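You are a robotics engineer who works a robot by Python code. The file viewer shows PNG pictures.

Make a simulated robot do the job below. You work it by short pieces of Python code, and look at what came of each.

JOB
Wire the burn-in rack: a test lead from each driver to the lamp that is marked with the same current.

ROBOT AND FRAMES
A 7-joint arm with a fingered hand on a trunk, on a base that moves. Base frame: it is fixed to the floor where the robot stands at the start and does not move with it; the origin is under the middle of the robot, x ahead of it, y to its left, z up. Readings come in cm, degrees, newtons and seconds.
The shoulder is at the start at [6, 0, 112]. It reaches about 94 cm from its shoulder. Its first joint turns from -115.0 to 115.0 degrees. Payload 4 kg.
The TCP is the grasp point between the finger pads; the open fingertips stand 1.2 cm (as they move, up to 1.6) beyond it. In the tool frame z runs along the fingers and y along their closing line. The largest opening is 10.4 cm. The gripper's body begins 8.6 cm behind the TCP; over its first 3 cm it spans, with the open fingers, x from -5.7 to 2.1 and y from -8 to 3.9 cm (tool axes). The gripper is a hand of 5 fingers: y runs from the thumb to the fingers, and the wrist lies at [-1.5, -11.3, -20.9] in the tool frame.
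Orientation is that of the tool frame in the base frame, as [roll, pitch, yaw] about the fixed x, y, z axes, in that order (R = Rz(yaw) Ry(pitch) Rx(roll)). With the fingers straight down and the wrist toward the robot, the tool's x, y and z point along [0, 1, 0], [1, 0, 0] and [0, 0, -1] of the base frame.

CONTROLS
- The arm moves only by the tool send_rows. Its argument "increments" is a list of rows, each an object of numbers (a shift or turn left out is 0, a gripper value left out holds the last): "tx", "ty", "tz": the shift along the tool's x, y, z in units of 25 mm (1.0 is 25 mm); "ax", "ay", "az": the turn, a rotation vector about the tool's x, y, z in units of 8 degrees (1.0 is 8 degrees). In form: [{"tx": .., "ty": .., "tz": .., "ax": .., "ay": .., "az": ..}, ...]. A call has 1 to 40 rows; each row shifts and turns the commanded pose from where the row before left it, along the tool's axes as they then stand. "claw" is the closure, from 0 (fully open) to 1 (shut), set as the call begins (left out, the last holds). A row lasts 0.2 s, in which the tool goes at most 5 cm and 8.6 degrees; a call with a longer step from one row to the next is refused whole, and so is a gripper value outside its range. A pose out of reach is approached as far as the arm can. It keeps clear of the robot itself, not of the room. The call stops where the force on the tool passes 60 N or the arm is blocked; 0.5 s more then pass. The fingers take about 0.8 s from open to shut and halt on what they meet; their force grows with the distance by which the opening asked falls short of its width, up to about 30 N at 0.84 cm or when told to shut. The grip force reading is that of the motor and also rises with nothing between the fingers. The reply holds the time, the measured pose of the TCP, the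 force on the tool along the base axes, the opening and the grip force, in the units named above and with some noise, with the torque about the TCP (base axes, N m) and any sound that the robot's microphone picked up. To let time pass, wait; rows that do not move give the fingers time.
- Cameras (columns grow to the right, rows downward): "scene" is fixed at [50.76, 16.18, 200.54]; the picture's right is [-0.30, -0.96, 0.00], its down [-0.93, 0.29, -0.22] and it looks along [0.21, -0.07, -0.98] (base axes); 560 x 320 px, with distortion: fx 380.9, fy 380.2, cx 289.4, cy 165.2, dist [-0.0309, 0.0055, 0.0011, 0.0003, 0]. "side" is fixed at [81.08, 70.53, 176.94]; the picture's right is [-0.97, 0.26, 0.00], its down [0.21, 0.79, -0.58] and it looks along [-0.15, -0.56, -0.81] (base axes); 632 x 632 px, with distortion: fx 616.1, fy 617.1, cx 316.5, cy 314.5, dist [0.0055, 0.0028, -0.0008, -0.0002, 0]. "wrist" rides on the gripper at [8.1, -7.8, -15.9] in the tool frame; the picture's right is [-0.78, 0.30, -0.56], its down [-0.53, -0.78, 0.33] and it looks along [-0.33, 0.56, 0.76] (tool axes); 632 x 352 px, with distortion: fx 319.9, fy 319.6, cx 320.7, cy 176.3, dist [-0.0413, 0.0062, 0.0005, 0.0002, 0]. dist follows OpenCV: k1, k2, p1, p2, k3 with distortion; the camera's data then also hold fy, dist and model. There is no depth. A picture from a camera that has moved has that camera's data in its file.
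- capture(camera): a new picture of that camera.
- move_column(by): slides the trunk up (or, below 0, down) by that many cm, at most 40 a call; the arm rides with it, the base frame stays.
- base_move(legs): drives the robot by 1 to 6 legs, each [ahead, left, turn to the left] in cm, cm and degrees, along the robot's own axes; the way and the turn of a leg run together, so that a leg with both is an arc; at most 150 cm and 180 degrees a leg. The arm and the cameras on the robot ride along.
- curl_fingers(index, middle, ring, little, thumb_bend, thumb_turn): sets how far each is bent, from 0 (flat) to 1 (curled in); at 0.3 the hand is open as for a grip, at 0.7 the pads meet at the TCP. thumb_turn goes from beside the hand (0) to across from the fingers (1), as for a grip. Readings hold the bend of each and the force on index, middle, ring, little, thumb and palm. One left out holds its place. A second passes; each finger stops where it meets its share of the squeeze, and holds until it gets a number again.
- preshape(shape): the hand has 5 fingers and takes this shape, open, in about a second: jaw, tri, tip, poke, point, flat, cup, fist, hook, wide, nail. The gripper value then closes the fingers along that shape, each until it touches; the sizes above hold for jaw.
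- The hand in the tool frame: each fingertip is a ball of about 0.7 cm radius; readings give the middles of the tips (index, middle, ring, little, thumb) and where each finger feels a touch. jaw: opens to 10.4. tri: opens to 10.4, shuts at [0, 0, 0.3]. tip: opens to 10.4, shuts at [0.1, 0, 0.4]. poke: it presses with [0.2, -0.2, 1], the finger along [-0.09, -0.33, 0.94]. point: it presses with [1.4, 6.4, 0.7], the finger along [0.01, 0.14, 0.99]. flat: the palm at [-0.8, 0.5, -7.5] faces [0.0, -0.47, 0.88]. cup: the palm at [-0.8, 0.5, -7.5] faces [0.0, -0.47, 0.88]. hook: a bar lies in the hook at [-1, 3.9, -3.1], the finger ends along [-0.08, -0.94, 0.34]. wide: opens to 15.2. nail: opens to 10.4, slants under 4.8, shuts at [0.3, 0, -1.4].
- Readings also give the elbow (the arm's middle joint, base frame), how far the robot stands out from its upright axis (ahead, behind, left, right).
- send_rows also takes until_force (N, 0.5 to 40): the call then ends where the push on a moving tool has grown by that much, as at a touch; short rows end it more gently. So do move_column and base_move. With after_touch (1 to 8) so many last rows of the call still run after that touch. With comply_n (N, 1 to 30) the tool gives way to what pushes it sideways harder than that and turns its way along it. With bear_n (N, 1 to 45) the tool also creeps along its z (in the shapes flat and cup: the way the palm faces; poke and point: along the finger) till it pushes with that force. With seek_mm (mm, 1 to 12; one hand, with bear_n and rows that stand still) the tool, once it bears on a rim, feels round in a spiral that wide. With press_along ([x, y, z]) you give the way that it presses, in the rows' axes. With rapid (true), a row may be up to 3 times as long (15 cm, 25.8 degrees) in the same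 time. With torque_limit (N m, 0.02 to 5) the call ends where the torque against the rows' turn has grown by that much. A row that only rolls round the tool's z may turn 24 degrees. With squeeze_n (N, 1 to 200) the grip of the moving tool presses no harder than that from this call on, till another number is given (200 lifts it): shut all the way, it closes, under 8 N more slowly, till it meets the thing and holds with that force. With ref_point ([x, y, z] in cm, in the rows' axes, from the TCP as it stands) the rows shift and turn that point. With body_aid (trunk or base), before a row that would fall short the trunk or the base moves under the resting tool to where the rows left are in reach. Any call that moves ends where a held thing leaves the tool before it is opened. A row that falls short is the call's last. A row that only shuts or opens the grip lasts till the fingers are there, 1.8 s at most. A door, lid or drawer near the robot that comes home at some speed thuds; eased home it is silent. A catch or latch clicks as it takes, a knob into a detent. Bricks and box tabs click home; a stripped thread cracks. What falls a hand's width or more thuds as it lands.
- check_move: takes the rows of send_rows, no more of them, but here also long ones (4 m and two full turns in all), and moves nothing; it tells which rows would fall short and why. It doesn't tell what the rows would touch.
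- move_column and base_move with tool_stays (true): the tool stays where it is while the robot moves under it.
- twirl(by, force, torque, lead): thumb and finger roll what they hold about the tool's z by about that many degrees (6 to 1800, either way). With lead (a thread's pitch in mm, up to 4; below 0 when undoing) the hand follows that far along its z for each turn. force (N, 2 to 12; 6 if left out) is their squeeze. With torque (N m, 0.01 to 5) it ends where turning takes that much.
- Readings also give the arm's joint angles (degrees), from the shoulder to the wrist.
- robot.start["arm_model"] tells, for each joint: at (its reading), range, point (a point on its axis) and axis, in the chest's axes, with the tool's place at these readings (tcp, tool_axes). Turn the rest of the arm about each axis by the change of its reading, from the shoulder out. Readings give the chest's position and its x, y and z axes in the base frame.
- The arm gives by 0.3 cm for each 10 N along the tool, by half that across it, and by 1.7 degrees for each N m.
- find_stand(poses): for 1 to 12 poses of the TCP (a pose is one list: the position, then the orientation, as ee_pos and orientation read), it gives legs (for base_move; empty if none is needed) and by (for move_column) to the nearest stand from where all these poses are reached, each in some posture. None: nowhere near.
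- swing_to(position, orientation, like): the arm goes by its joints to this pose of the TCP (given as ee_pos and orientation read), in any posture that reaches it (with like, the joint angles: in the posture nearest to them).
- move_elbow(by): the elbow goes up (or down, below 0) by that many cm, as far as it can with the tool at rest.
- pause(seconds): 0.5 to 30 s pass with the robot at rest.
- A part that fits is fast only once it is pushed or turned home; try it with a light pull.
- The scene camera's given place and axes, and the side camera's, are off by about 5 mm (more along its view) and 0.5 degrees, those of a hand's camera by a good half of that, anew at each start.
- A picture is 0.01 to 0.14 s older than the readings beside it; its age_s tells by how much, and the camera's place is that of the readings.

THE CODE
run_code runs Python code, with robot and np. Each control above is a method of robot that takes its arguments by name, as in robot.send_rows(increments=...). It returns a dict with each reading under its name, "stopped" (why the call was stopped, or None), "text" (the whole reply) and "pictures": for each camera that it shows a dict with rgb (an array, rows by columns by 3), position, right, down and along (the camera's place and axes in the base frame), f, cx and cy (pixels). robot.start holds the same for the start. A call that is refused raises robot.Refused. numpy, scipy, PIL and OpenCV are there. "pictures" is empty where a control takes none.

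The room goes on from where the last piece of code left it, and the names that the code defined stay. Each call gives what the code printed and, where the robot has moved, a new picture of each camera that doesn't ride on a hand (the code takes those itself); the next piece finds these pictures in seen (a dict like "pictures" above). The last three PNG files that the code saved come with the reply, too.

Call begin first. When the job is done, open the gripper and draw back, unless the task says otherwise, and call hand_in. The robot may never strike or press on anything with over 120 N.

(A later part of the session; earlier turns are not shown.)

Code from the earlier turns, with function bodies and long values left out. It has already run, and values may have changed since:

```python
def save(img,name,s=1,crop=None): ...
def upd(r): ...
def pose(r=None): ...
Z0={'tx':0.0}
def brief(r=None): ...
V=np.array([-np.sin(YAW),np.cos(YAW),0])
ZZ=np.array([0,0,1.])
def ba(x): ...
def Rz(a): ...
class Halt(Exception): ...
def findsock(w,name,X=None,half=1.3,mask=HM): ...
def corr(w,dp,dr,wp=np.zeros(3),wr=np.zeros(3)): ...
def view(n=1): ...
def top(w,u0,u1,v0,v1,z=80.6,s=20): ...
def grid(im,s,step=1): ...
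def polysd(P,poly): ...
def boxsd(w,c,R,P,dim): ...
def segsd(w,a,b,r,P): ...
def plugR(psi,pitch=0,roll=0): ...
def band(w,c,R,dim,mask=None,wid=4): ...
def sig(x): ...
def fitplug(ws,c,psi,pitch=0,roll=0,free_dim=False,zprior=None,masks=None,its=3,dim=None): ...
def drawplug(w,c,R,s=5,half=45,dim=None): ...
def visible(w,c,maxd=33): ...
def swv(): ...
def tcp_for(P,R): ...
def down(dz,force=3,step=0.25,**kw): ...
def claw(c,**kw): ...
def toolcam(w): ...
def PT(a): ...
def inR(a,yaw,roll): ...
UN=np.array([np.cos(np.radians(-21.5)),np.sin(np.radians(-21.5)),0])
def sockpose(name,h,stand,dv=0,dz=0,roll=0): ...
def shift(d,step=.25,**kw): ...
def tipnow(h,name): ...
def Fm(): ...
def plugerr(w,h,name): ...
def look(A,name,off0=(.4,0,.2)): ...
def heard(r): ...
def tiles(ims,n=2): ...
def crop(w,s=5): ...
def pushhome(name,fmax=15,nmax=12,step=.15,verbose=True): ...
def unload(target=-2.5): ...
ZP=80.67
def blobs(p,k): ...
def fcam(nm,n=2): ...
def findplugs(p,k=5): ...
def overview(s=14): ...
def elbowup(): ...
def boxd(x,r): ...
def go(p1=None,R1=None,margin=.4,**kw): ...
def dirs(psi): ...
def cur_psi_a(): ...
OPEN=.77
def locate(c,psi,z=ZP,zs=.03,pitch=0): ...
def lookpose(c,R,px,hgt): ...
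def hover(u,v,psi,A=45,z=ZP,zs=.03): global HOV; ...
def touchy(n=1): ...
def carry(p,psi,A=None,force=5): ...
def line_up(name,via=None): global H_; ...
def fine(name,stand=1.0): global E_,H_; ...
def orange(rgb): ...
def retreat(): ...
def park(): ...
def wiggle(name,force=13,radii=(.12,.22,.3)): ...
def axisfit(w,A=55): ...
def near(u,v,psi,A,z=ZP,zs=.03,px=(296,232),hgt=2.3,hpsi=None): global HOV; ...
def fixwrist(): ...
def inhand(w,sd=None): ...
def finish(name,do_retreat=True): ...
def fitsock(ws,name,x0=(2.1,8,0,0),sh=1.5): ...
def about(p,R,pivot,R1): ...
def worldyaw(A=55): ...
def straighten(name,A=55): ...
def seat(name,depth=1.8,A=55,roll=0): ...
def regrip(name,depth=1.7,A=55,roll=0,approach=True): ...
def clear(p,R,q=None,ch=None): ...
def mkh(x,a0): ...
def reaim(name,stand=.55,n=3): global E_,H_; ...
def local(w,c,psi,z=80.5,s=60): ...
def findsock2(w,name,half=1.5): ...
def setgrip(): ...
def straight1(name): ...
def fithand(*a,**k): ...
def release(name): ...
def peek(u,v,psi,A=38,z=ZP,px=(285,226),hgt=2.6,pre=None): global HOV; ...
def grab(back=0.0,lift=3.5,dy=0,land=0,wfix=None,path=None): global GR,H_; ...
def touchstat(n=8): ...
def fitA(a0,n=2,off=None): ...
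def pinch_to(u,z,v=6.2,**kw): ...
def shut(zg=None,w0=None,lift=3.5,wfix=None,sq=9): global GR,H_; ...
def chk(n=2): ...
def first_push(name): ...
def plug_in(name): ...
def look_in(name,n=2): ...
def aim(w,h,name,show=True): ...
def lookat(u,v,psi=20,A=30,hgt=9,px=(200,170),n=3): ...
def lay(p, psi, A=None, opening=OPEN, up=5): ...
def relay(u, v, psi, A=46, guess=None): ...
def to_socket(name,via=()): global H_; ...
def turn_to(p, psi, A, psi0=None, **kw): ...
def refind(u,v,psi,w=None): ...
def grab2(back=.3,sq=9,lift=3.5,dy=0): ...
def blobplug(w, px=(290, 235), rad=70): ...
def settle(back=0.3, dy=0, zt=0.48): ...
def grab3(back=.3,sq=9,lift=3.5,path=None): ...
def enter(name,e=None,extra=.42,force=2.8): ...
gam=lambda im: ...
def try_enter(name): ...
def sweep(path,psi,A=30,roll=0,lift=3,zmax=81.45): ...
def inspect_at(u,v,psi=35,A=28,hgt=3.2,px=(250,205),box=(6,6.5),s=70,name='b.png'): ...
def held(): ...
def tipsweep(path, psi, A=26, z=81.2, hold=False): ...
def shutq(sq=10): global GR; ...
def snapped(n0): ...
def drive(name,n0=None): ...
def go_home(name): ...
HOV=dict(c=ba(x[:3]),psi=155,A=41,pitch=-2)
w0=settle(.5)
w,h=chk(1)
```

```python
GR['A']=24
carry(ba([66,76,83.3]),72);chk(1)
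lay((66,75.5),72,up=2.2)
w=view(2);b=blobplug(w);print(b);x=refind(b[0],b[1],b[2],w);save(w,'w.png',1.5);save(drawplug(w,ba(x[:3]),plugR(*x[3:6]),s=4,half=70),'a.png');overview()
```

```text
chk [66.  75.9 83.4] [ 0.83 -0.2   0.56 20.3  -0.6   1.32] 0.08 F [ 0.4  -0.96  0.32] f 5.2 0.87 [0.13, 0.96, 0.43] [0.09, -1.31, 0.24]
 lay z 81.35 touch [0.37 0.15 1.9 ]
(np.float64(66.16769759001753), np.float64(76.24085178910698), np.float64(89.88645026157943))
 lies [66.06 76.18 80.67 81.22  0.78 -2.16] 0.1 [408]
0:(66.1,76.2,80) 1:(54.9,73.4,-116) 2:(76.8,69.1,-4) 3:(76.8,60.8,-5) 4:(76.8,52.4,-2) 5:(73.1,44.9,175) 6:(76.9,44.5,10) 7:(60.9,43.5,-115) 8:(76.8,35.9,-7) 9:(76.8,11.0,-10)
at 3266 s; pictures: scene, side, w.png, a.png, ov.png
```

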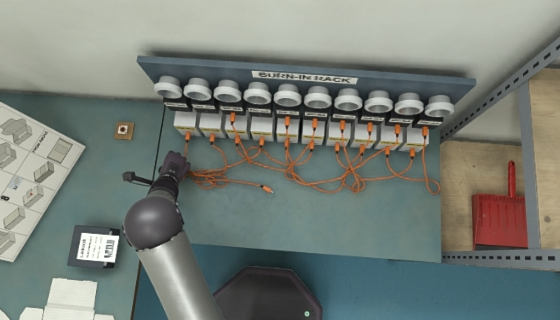

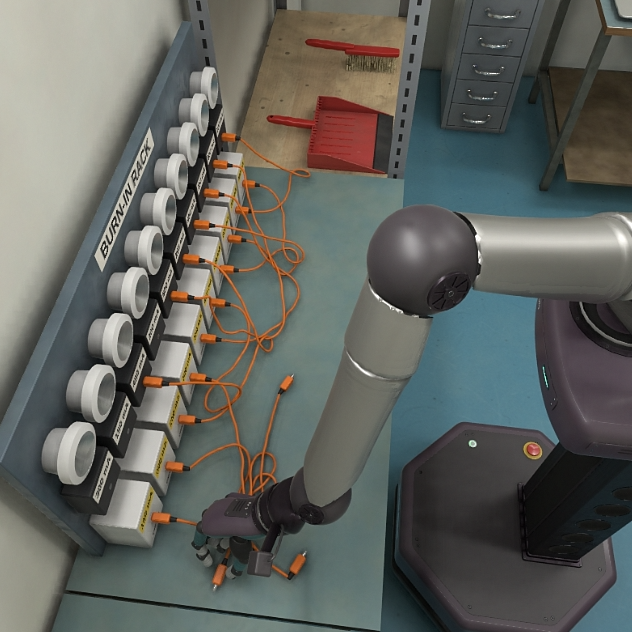

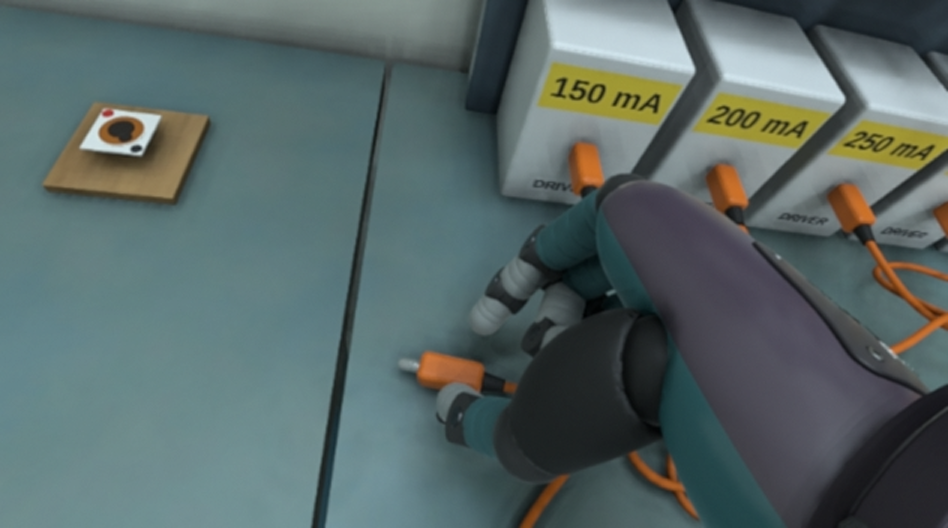

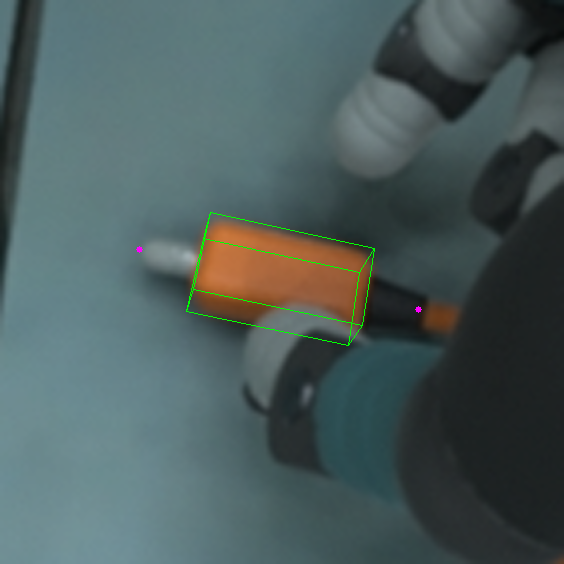

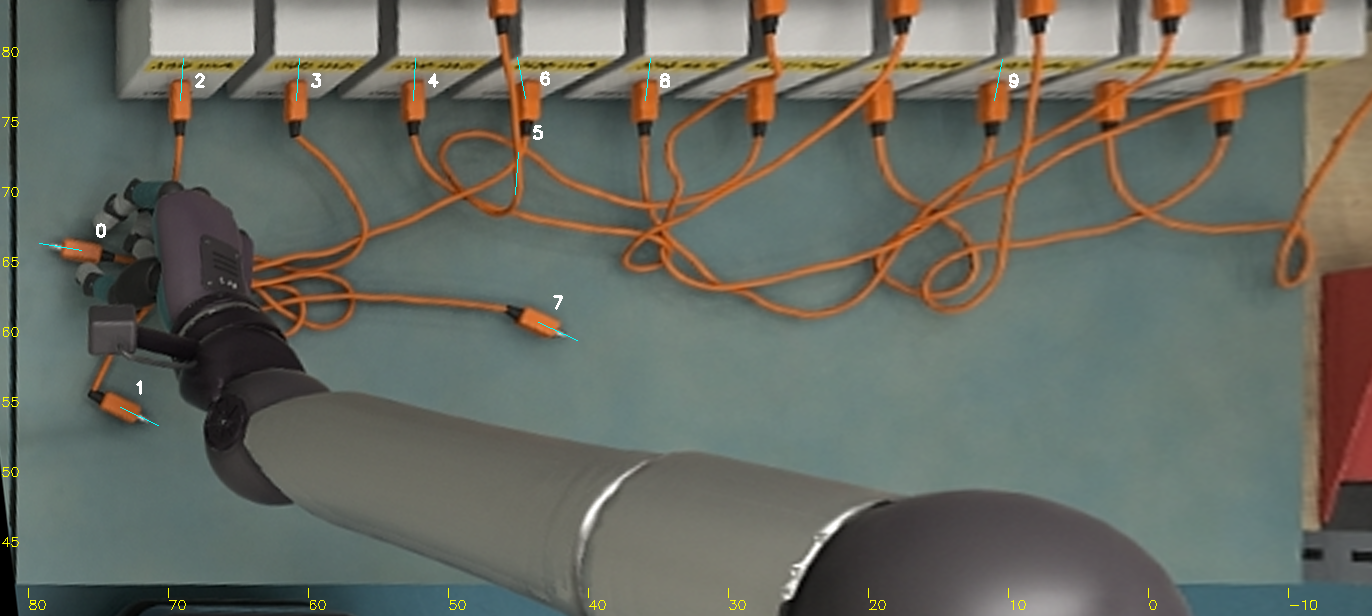

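```python
go(pose()[0]+ZZ*5-UN*3,fix=False,quiet=True)
w=inspect_at(62,65,psi=65,A=28,hgt=5.5,px=(230,180),box=(9,14),s=45,name='a.png');save(w,'w.png',2)
```

```text
at 3276 s; pictures: scene, side, a.png, w.png
```

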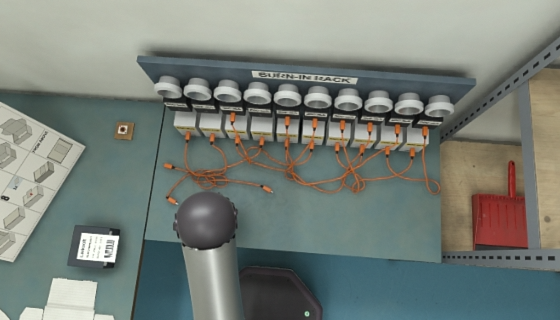

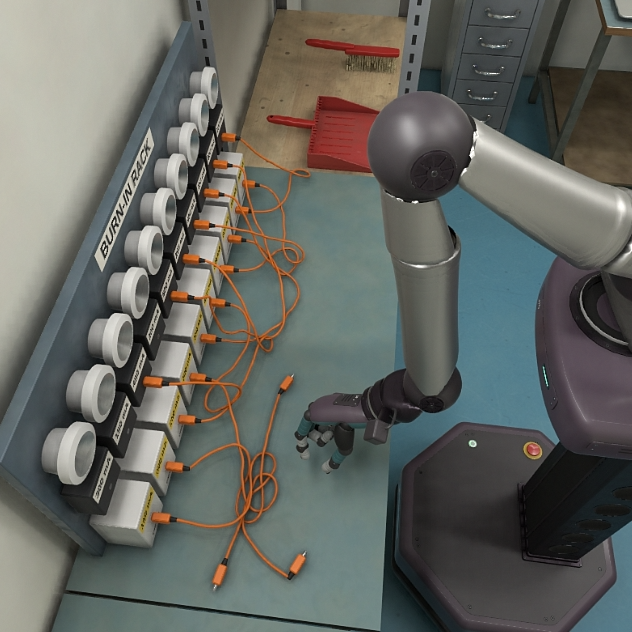

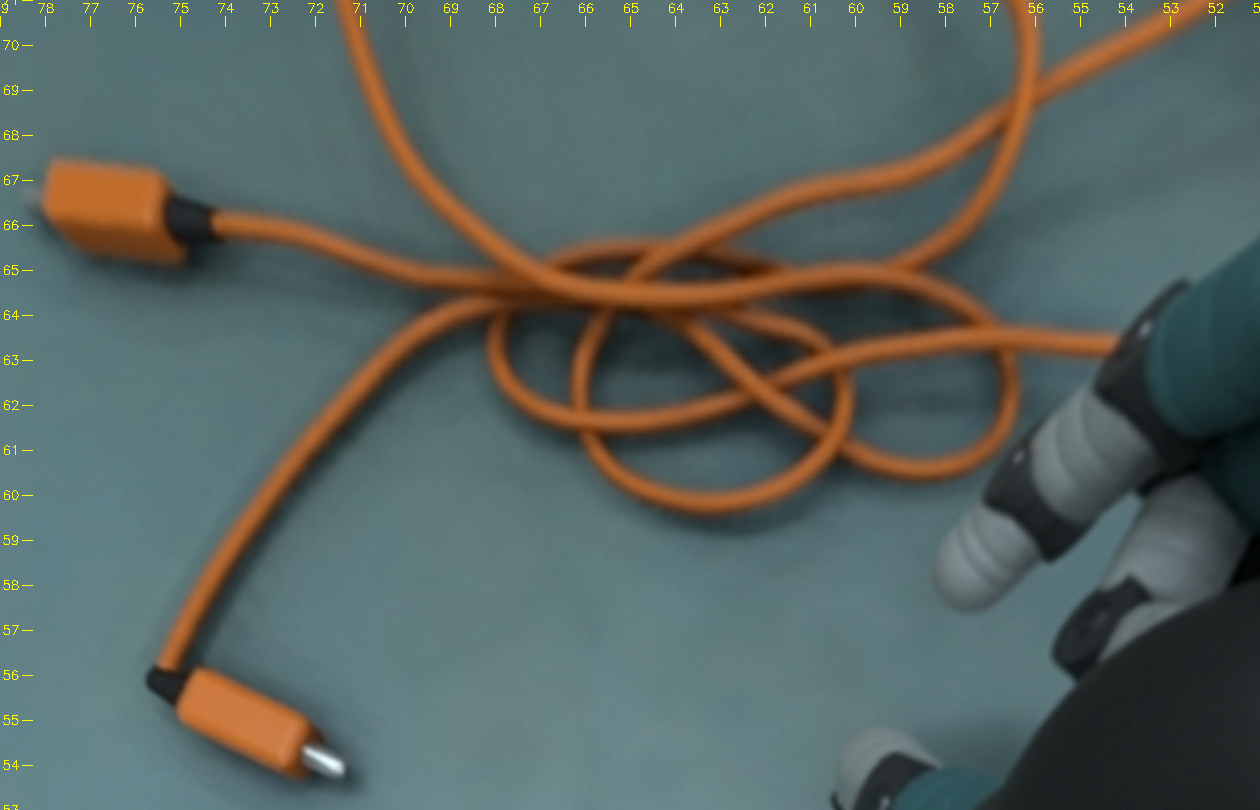

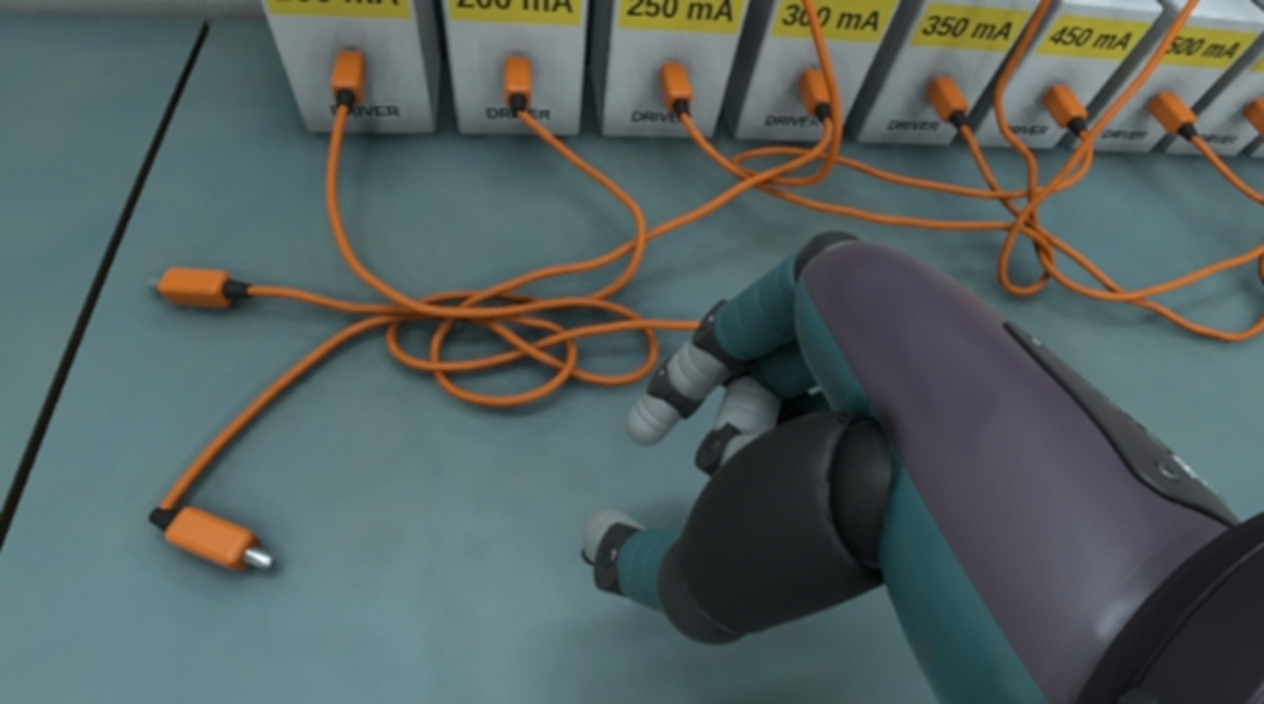

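```python
go(pose()[0]+ZZ*2,fix=False,quiet=True)
x=peek(66.06,76.18,80,A=41,pre=[63,72,89])
grab3(back=.25,sq=15,lift=3);save(view(1),'w.png',1.5)
```

```text
peek [66.08 76.   80.67 77.98 -6.76 -0.44] 0.11 [528] t3284 p[86.63, 44.6, 83.47] o[-179.6, -40.8, 57.9] F[-0.14, -0.09, -0.01] gap2.53 gf0.0 q[-18, 72, 8, 99, -5, -42, 47] stop:None 9 (np.float64(4.669098767802794), 'table', 8)
 down z 81.23 [0.1, 0.0, 0.0, 0.0, 0.4, 0.0] [None, None, None, None, [-0.5, -2.08, 1.18]]
 at [65.95 75.72 81.29] [0.0, 0.0, 0.0, 0.1, 0.0, 0.0]
  bottom z 81.13 [66.   76.08 80.67 77.88 -7.82 -1.06] 0.09 err -0.07 0.14 [0.0, 0.1, 0.0, 0.0, 1.3, 0.1]
 shut 0.49 15.1 [13.5, 0.1, 0.0, 0.1, 15.3, 0.0] [[0.08, 0.59, 0.4], None, None, None, [-0.03, -0.77, 0.44]]
 held [ 0.45 -0.09  0.54 44.16 -7.08 -6.12] 0.08 w0 0.52 gf 6.9 gap 0.36 F [ 0.14 -0.65 -0.65] [0.11, 1.15, 0.52] [-0.05, -1.14, 0.32]
at 3299 s; pictures: scene, side, a.png, b.png, w.png
```

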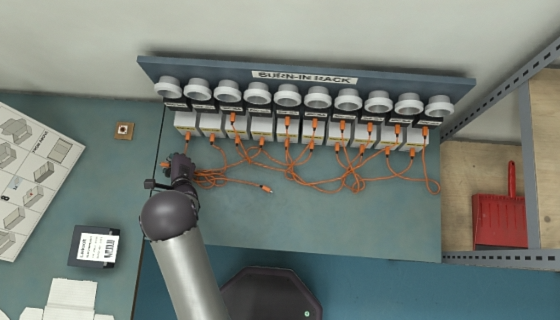

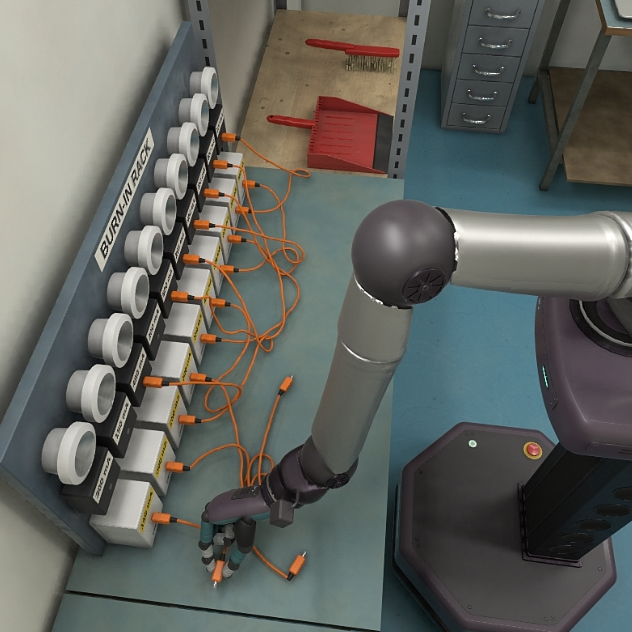

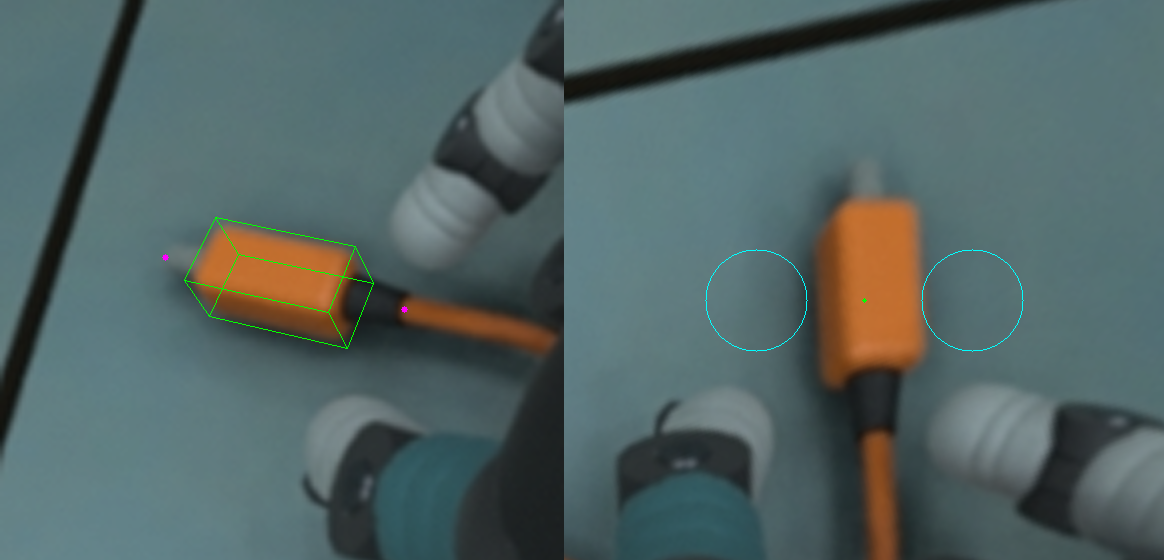

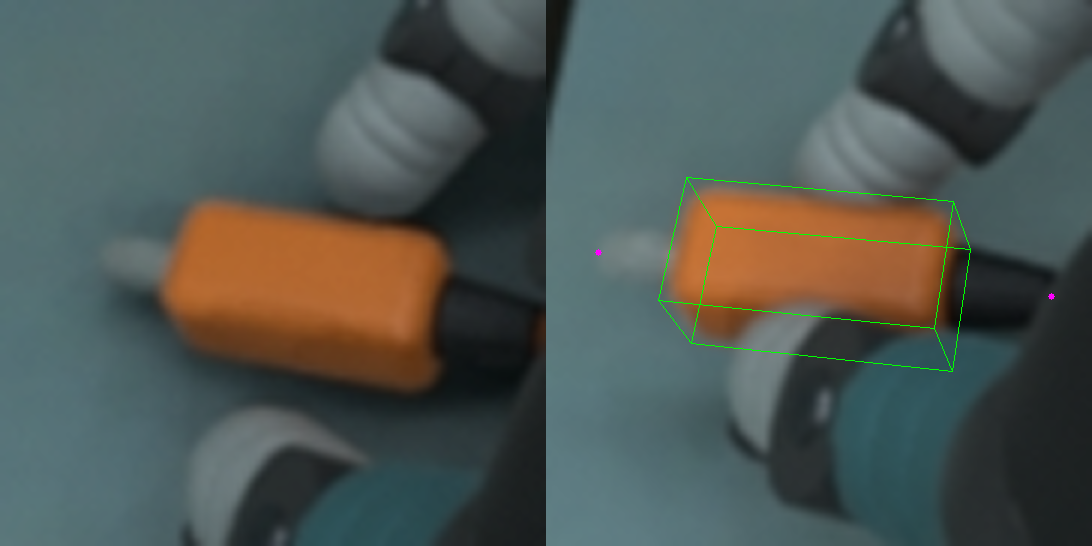

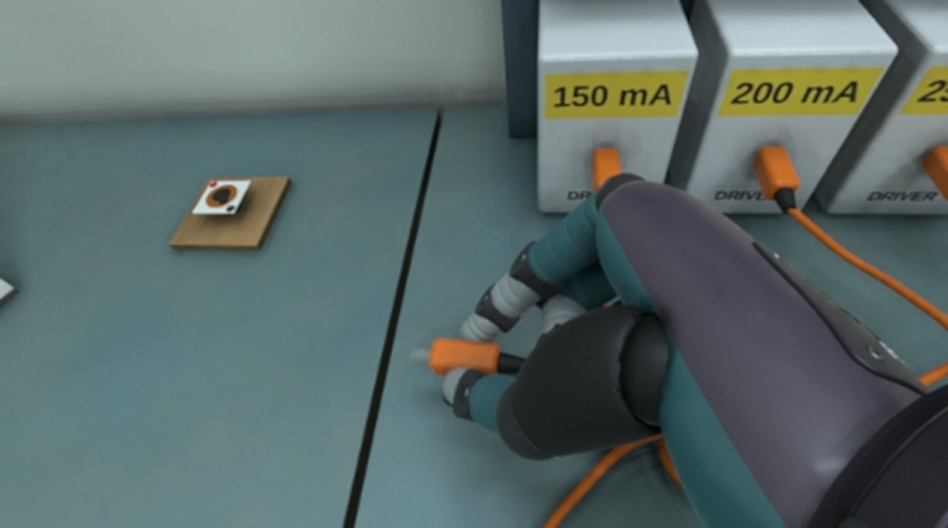

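```python
GR['A']=44
carry(ba([65.5,73,89]),60);w,h=chk(1)
carry(ba([68,71,93]),30);w,h=chk(1)
save(w,'w.png',1.5);print(brief())
```

```text
chk [65.5 73.1 88.9] [ 0.5  -0.07  0.55 44.61 -6.9  -4.23] 0.08 F [-0.09  0.09 -0.24] f 7.5 0.36 [0.11, 1.15, 0.52] [-0.05, -1.14, 0.32]
  chk [68.  71.  93.1] [ 0.6  -0.08  0.39 35.31 -7.87 -8.78] 0.35 F [ 0.01  0.12 -0.47] f 7.6 0.36 [0.11, 1.15, 0.52] [-0.09, -1.18, 0.23]
t3305 p[89.4, 40.97, 93.11] o[-179.7, -43.9, 8.4] F[0.05, 0.11, -0.47] gap0.36 gf6.4 q[-36, 60, 6, 96, 73, -50, 28] stop:None
at 3306 s; pictures: scene, side, w.png
```

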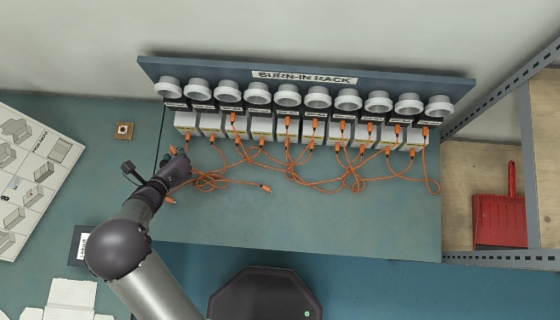

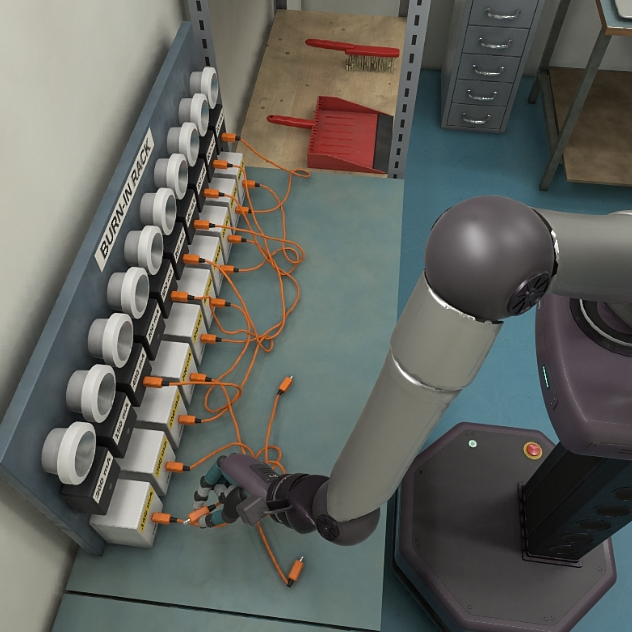

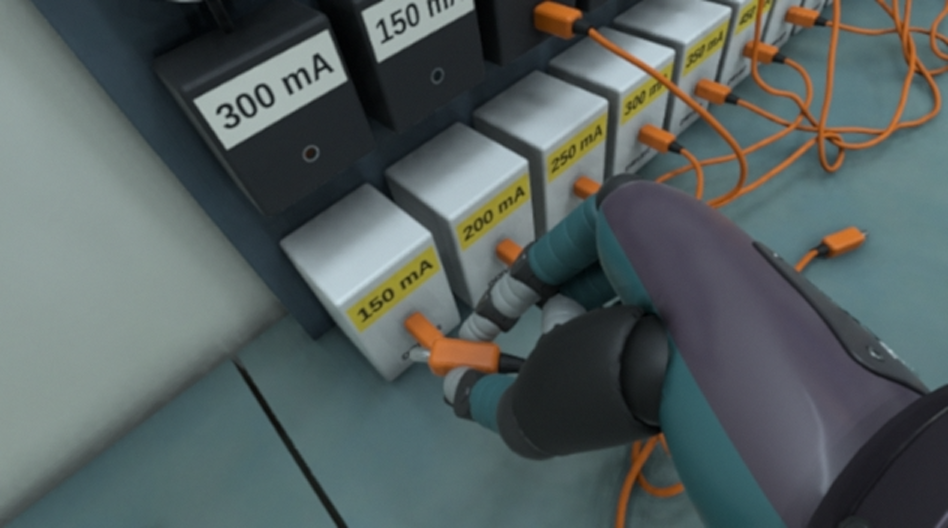

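```python
carry(ba([71,70.5,96]),8);w,h=chk(1)
carry(ba([74,70.2,97]),0);elbowup();w,h=chk(2)
save(w,'w.png',1.5);save(h['im'],'b.png');print(brief(),swv(),clear(*pose()))
```

```text
chk [70.9 70.5 96. ] [ 0.51 -0.07  0.52 38.52 -8.1  -3.77] 0.09 F [-0.12 -0.09 -0.9 ] f 7.6 0.35 [0.11, 1.15, 0.52] [-0.09, -1.18, 0.23]
  chk [74.  70.2 96.9] [ 0.55 -0.03  0.49 34.57 -6.06 -1.51] 0.08 F [-0.29 -0.13 -0.55] f 8.2 0.44 [0.11, 1.15, 0.52] [0.01, -1.2, 0.29]
t3311 p[94.67, 37.99, 96.87] o[-179.5, -44.0, -21.7] F[-0.32, -0.01, -0.55] gap0.44 gf6.5 q[-34, 67, 12, 68, 105, -71, 9] stop:None 11.7560694153134 (np.float64(6.721753740115554), 'lamps', 11)
at 3311 s; pictures: scene, side, w.png, b.png
```

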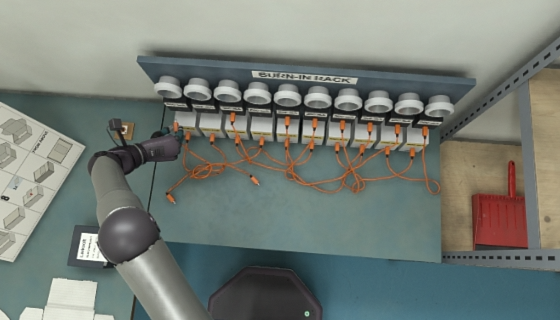

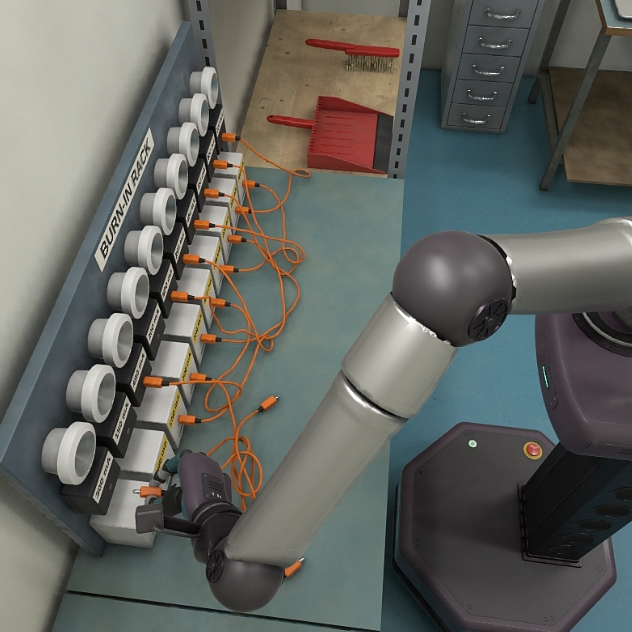

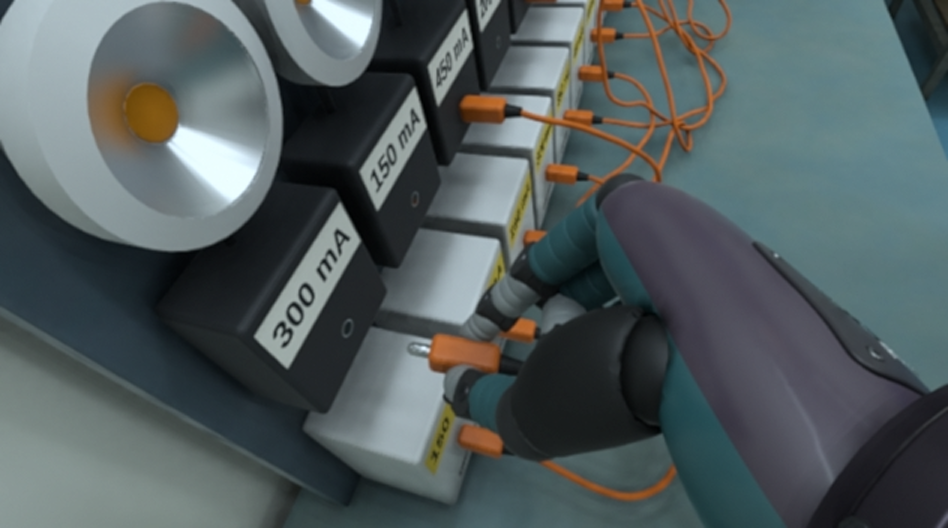

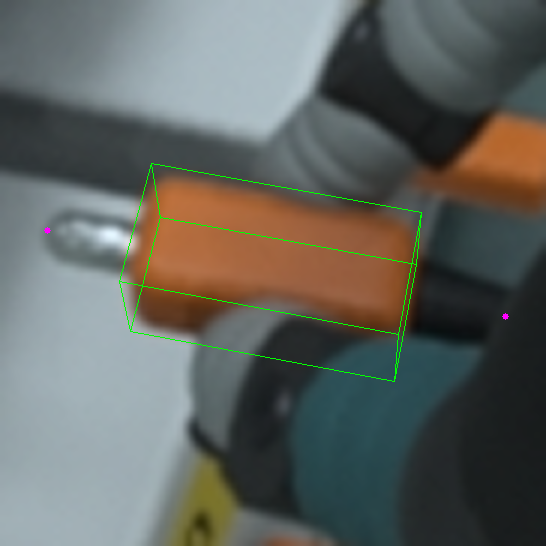

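```python
r=upd(robot.send_rows(increments=[Z0]*4,claw=1.0,squeeze_n=19));print(r['finger forces'],r['fingertips'][0],r['fingertips'][4])
GR['A']=34.5;GR.pop('best',None);w,h=chk(2)
GR['A']=h['x'][3] if h['rms']<.16 else 34.5
fine('L1')
```

```text
[10.0, 0.1, 0.0, 0.0, 9.9, 0.1] [0.03, 0.98, 0.49] [0.05, -1.24, 0.4]
  chk [74.  70.2 96.9] [ 0.45 -0.12  0.55 31.23 -3.1  -3.2 ] 0.08 F [-0.15 -0.03 -0.52] f 10.0 0.39 [0.08, 1.06, 0.32] [0.05, -1.24, 0.4]
 b [ 0.42 -0.14  0.53 30.73 -2.29 -4.  ] 0.08
 c [ 0.36 -0.12  0.54 30.81 -4.24 -4.68] 0.08 aim [ 1.11 -0.18  0.06] 0.9 [-2.46  2.59] F [-0.08 -0.29 -0.26] t3319 p[96.77, 36.98, 96.9] o[-179.6, -30.6, -24.0] F[-0.18, -0.24, -0.26] gap0.39 gf8.7 q[-30, 72, 18, 53, 114, -78, -13] stop:None 17
at 3319 s; pictures: scene, side, a.png, w.png
```

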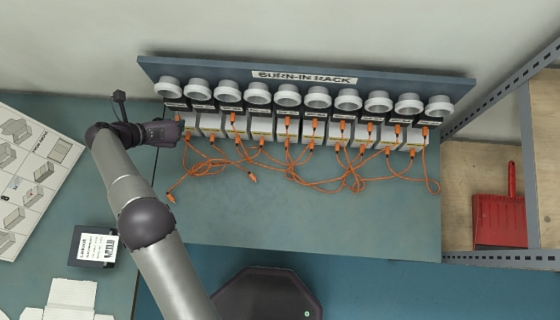

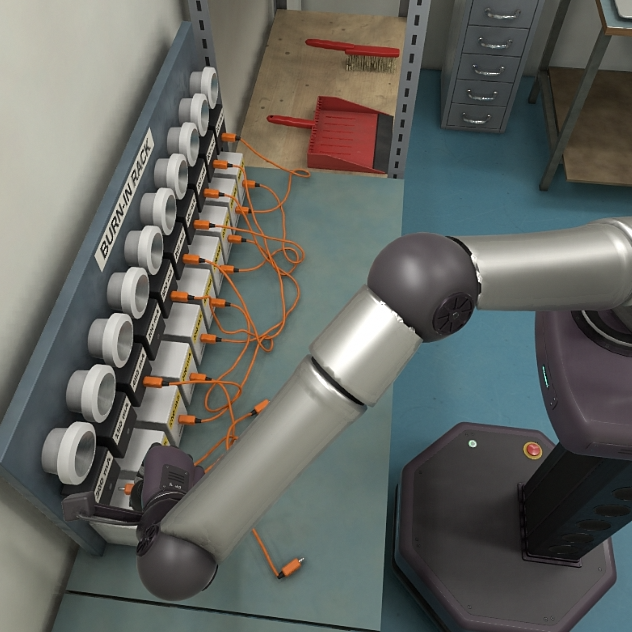

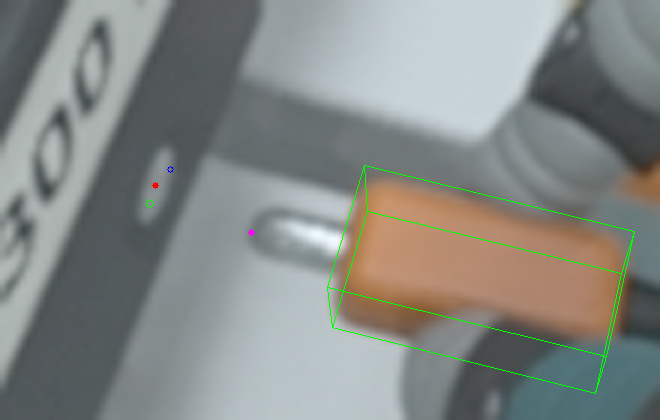

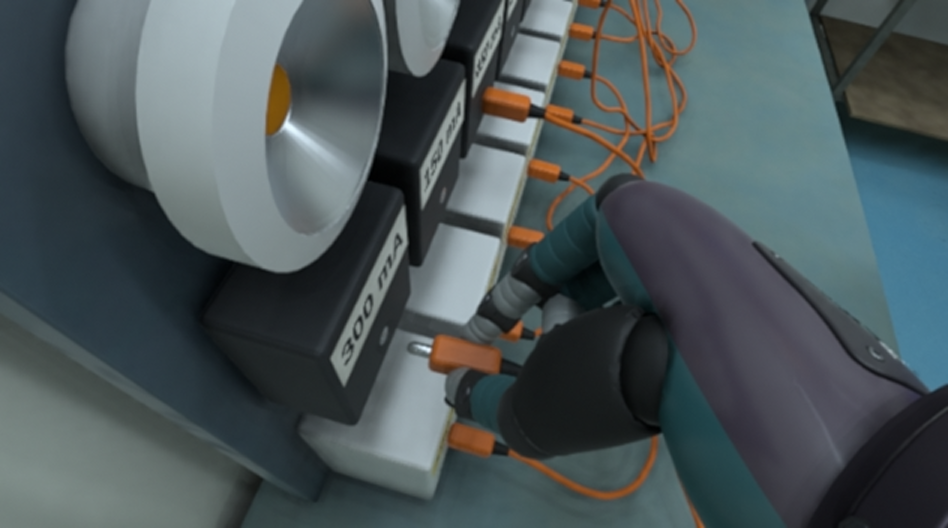

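```python
p,R=pose();print(clear(p,R),clear(p+UN*2.5,R))
try_enter('L1')
```

```text
(np.float64(3.8048158908564687), 'lamps', 11) (np.float64(1.3048196985732488), 'lamps', 11)
  reaim [ 0.57 -0.11 -0.15] side 0.05 0.81
  reaim [ 0.53 -0.03 -0.  ] side 0.03 0.83
 enter depth 0.29 [ 0.36 -0.04 -0.1 ] F [-2.72 -1.07 -0.57] [] stopped
 in [ 0.39 -0.02  0.54 30.63 -8.24 -3.99] 0.11 centre [-2.   -0.38 -0.19] yaw 6.0 pitch 0.1 tcp [-2.38 -0.39  0.35] F [-2.35  0.68 -0.28] f 12.7
at 3326 s; pictures: scene, side, b.png
```

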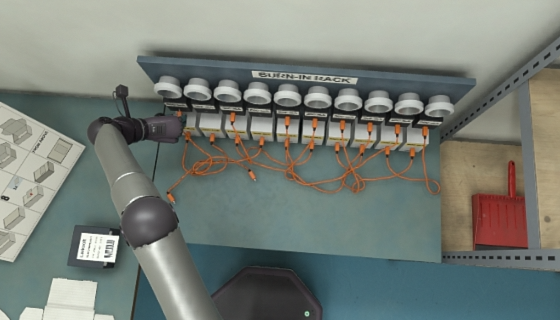

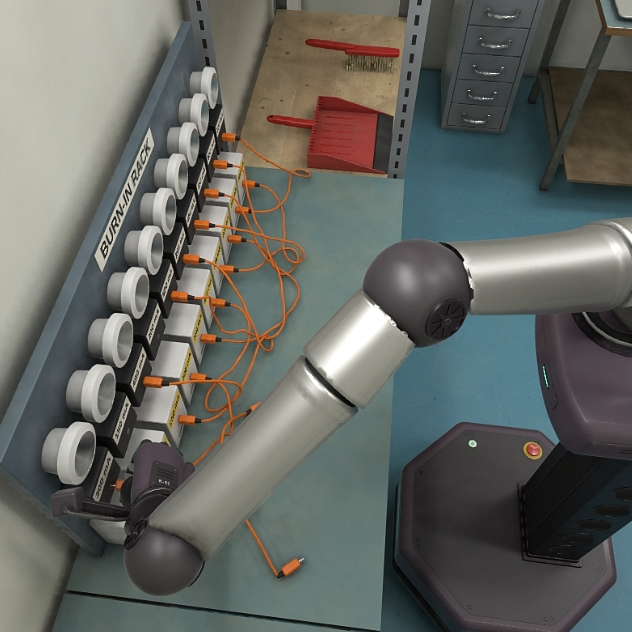

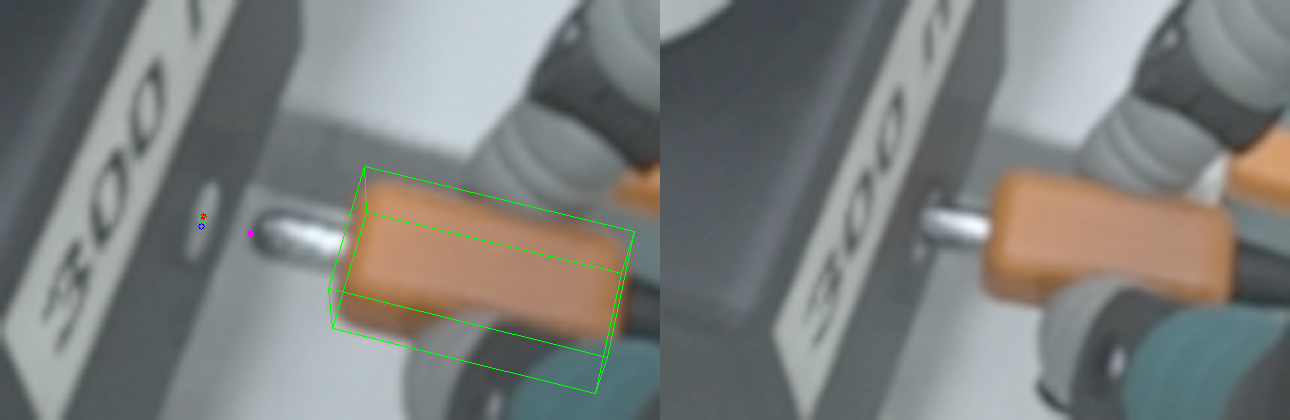

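```python
shift(V*.2+ZZ*.06,step=.1);look_in('L1');go_home('L1')
```

```text
in [ 0.34 -0.04  0.55 30.44 -3.38 -3.47] 0.09 centre [-2.08 -0.16 -0.06] yaw 1.1 pitch 0.3 tcp [-2.41 -0.19  0.49] F [-2.03  0.25 -0.6 ] f 9.6
 grip raised [13.3, 0.0, 0.0, 0.1, 13.6, 0.0]
 push [(-2.4, -0.3, -0.2, -2.18), (-5.5, -1.2, -0.3, -2.17), (-8.0, -1.1, 0.1, -2.08), (-9.6, -1.0, 0.2, -2.04)]
 in [ 0.12  0.02  0.53 32.44 -5.36 -7.91] 0.11 centre [-1.93 -0.2   0.2 ] yaw 3.3 pitch -2.0 tcp [-2.04 -0.17  0.73] F [-9.72 -0.48  0.51] f 26.5
 wiggle 0.1 [-9.    0.74  0.4 ] [-1.87 -0.12  0.52] [] None
   [ 0.13  0.02  0.55 32.56 -5.2  -5.96] 0.11 centre [-1.73 -0.15 -0.01] yaw -0.0 pitch -0.8 [-9.7   0.45  0.78] 24.8 [-0.1  -1.08  0.3 ]
 wiggle 0.1 [-13.68   1.14   3.1 ] [-1.46  0.03  0.62] ['heard: snap'] None
   [ 0.13  0.    0.5  32.37 -4.47 -9.59] 0.12 centre [-1.31  0.02  0.12] yaw -0.8 pitch -0.7 [-13.94   1.42   2.52] 24.7 [-0.09 -1.1   0.29]
L1 SNAP
at 3360 s; pictures: scene, side, b.png, c.png
```

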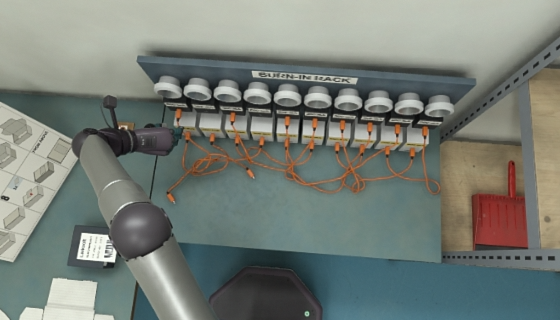

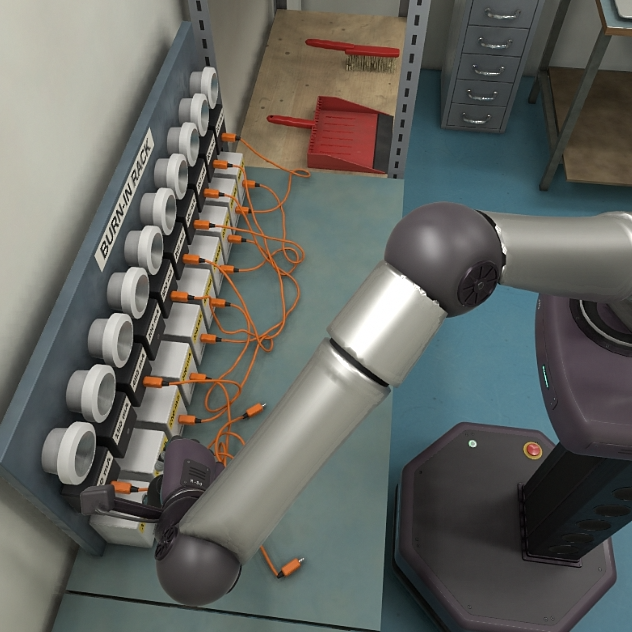

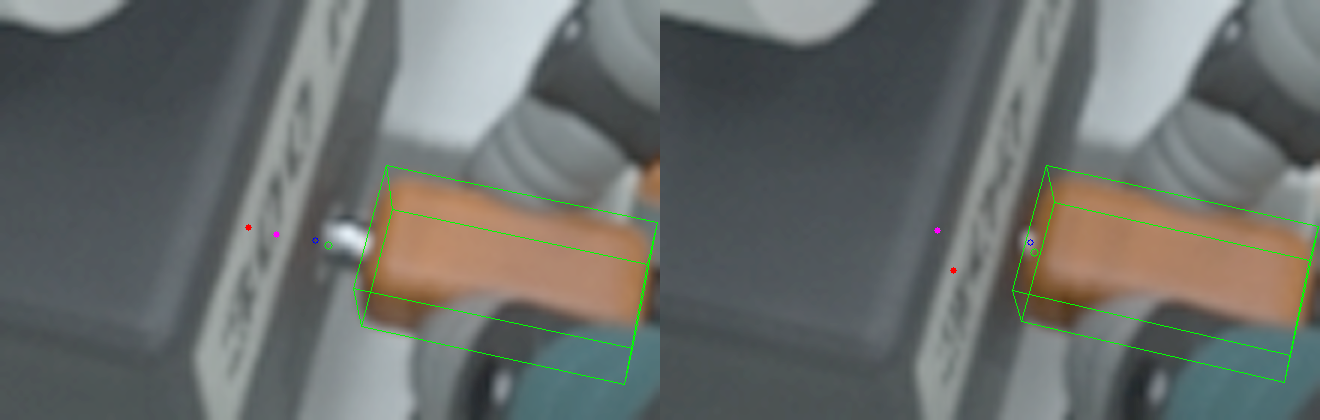

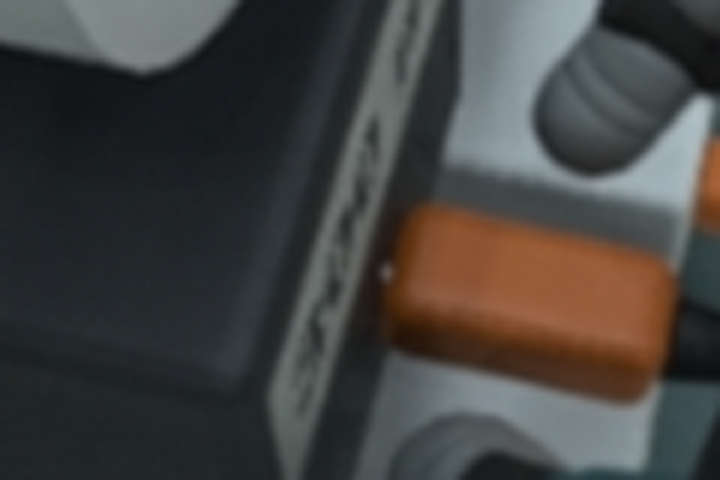

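```python
go(ba([60,66,101]),fix=False,quiet=True,until_force=5)
turn_to(ba([54,54,94]),60,28);elbowup();claw(OPEN)
w=inspect_at(63,61,psi=62,A=30,hgt=7,px=(230,190),box=(11,15),s=40,name='a.png');save(w,'w.png',2);overview()
```

```text
0:(55.8,73.9,-140) 1:(76.8,69.2,-4) 2:(76.8,60.8,-4) 3:(76.8,52.4,-4) 4:(65.7,49.4,-139) 5:(76.8,35.9,-5) 6:(77.0,27.6,-9) 7:(77.0,19.3,-14) 8:(76.8,11.0,-10)
at 3374 s; pictures: scene, side, a.png, w.png, ov.png
```

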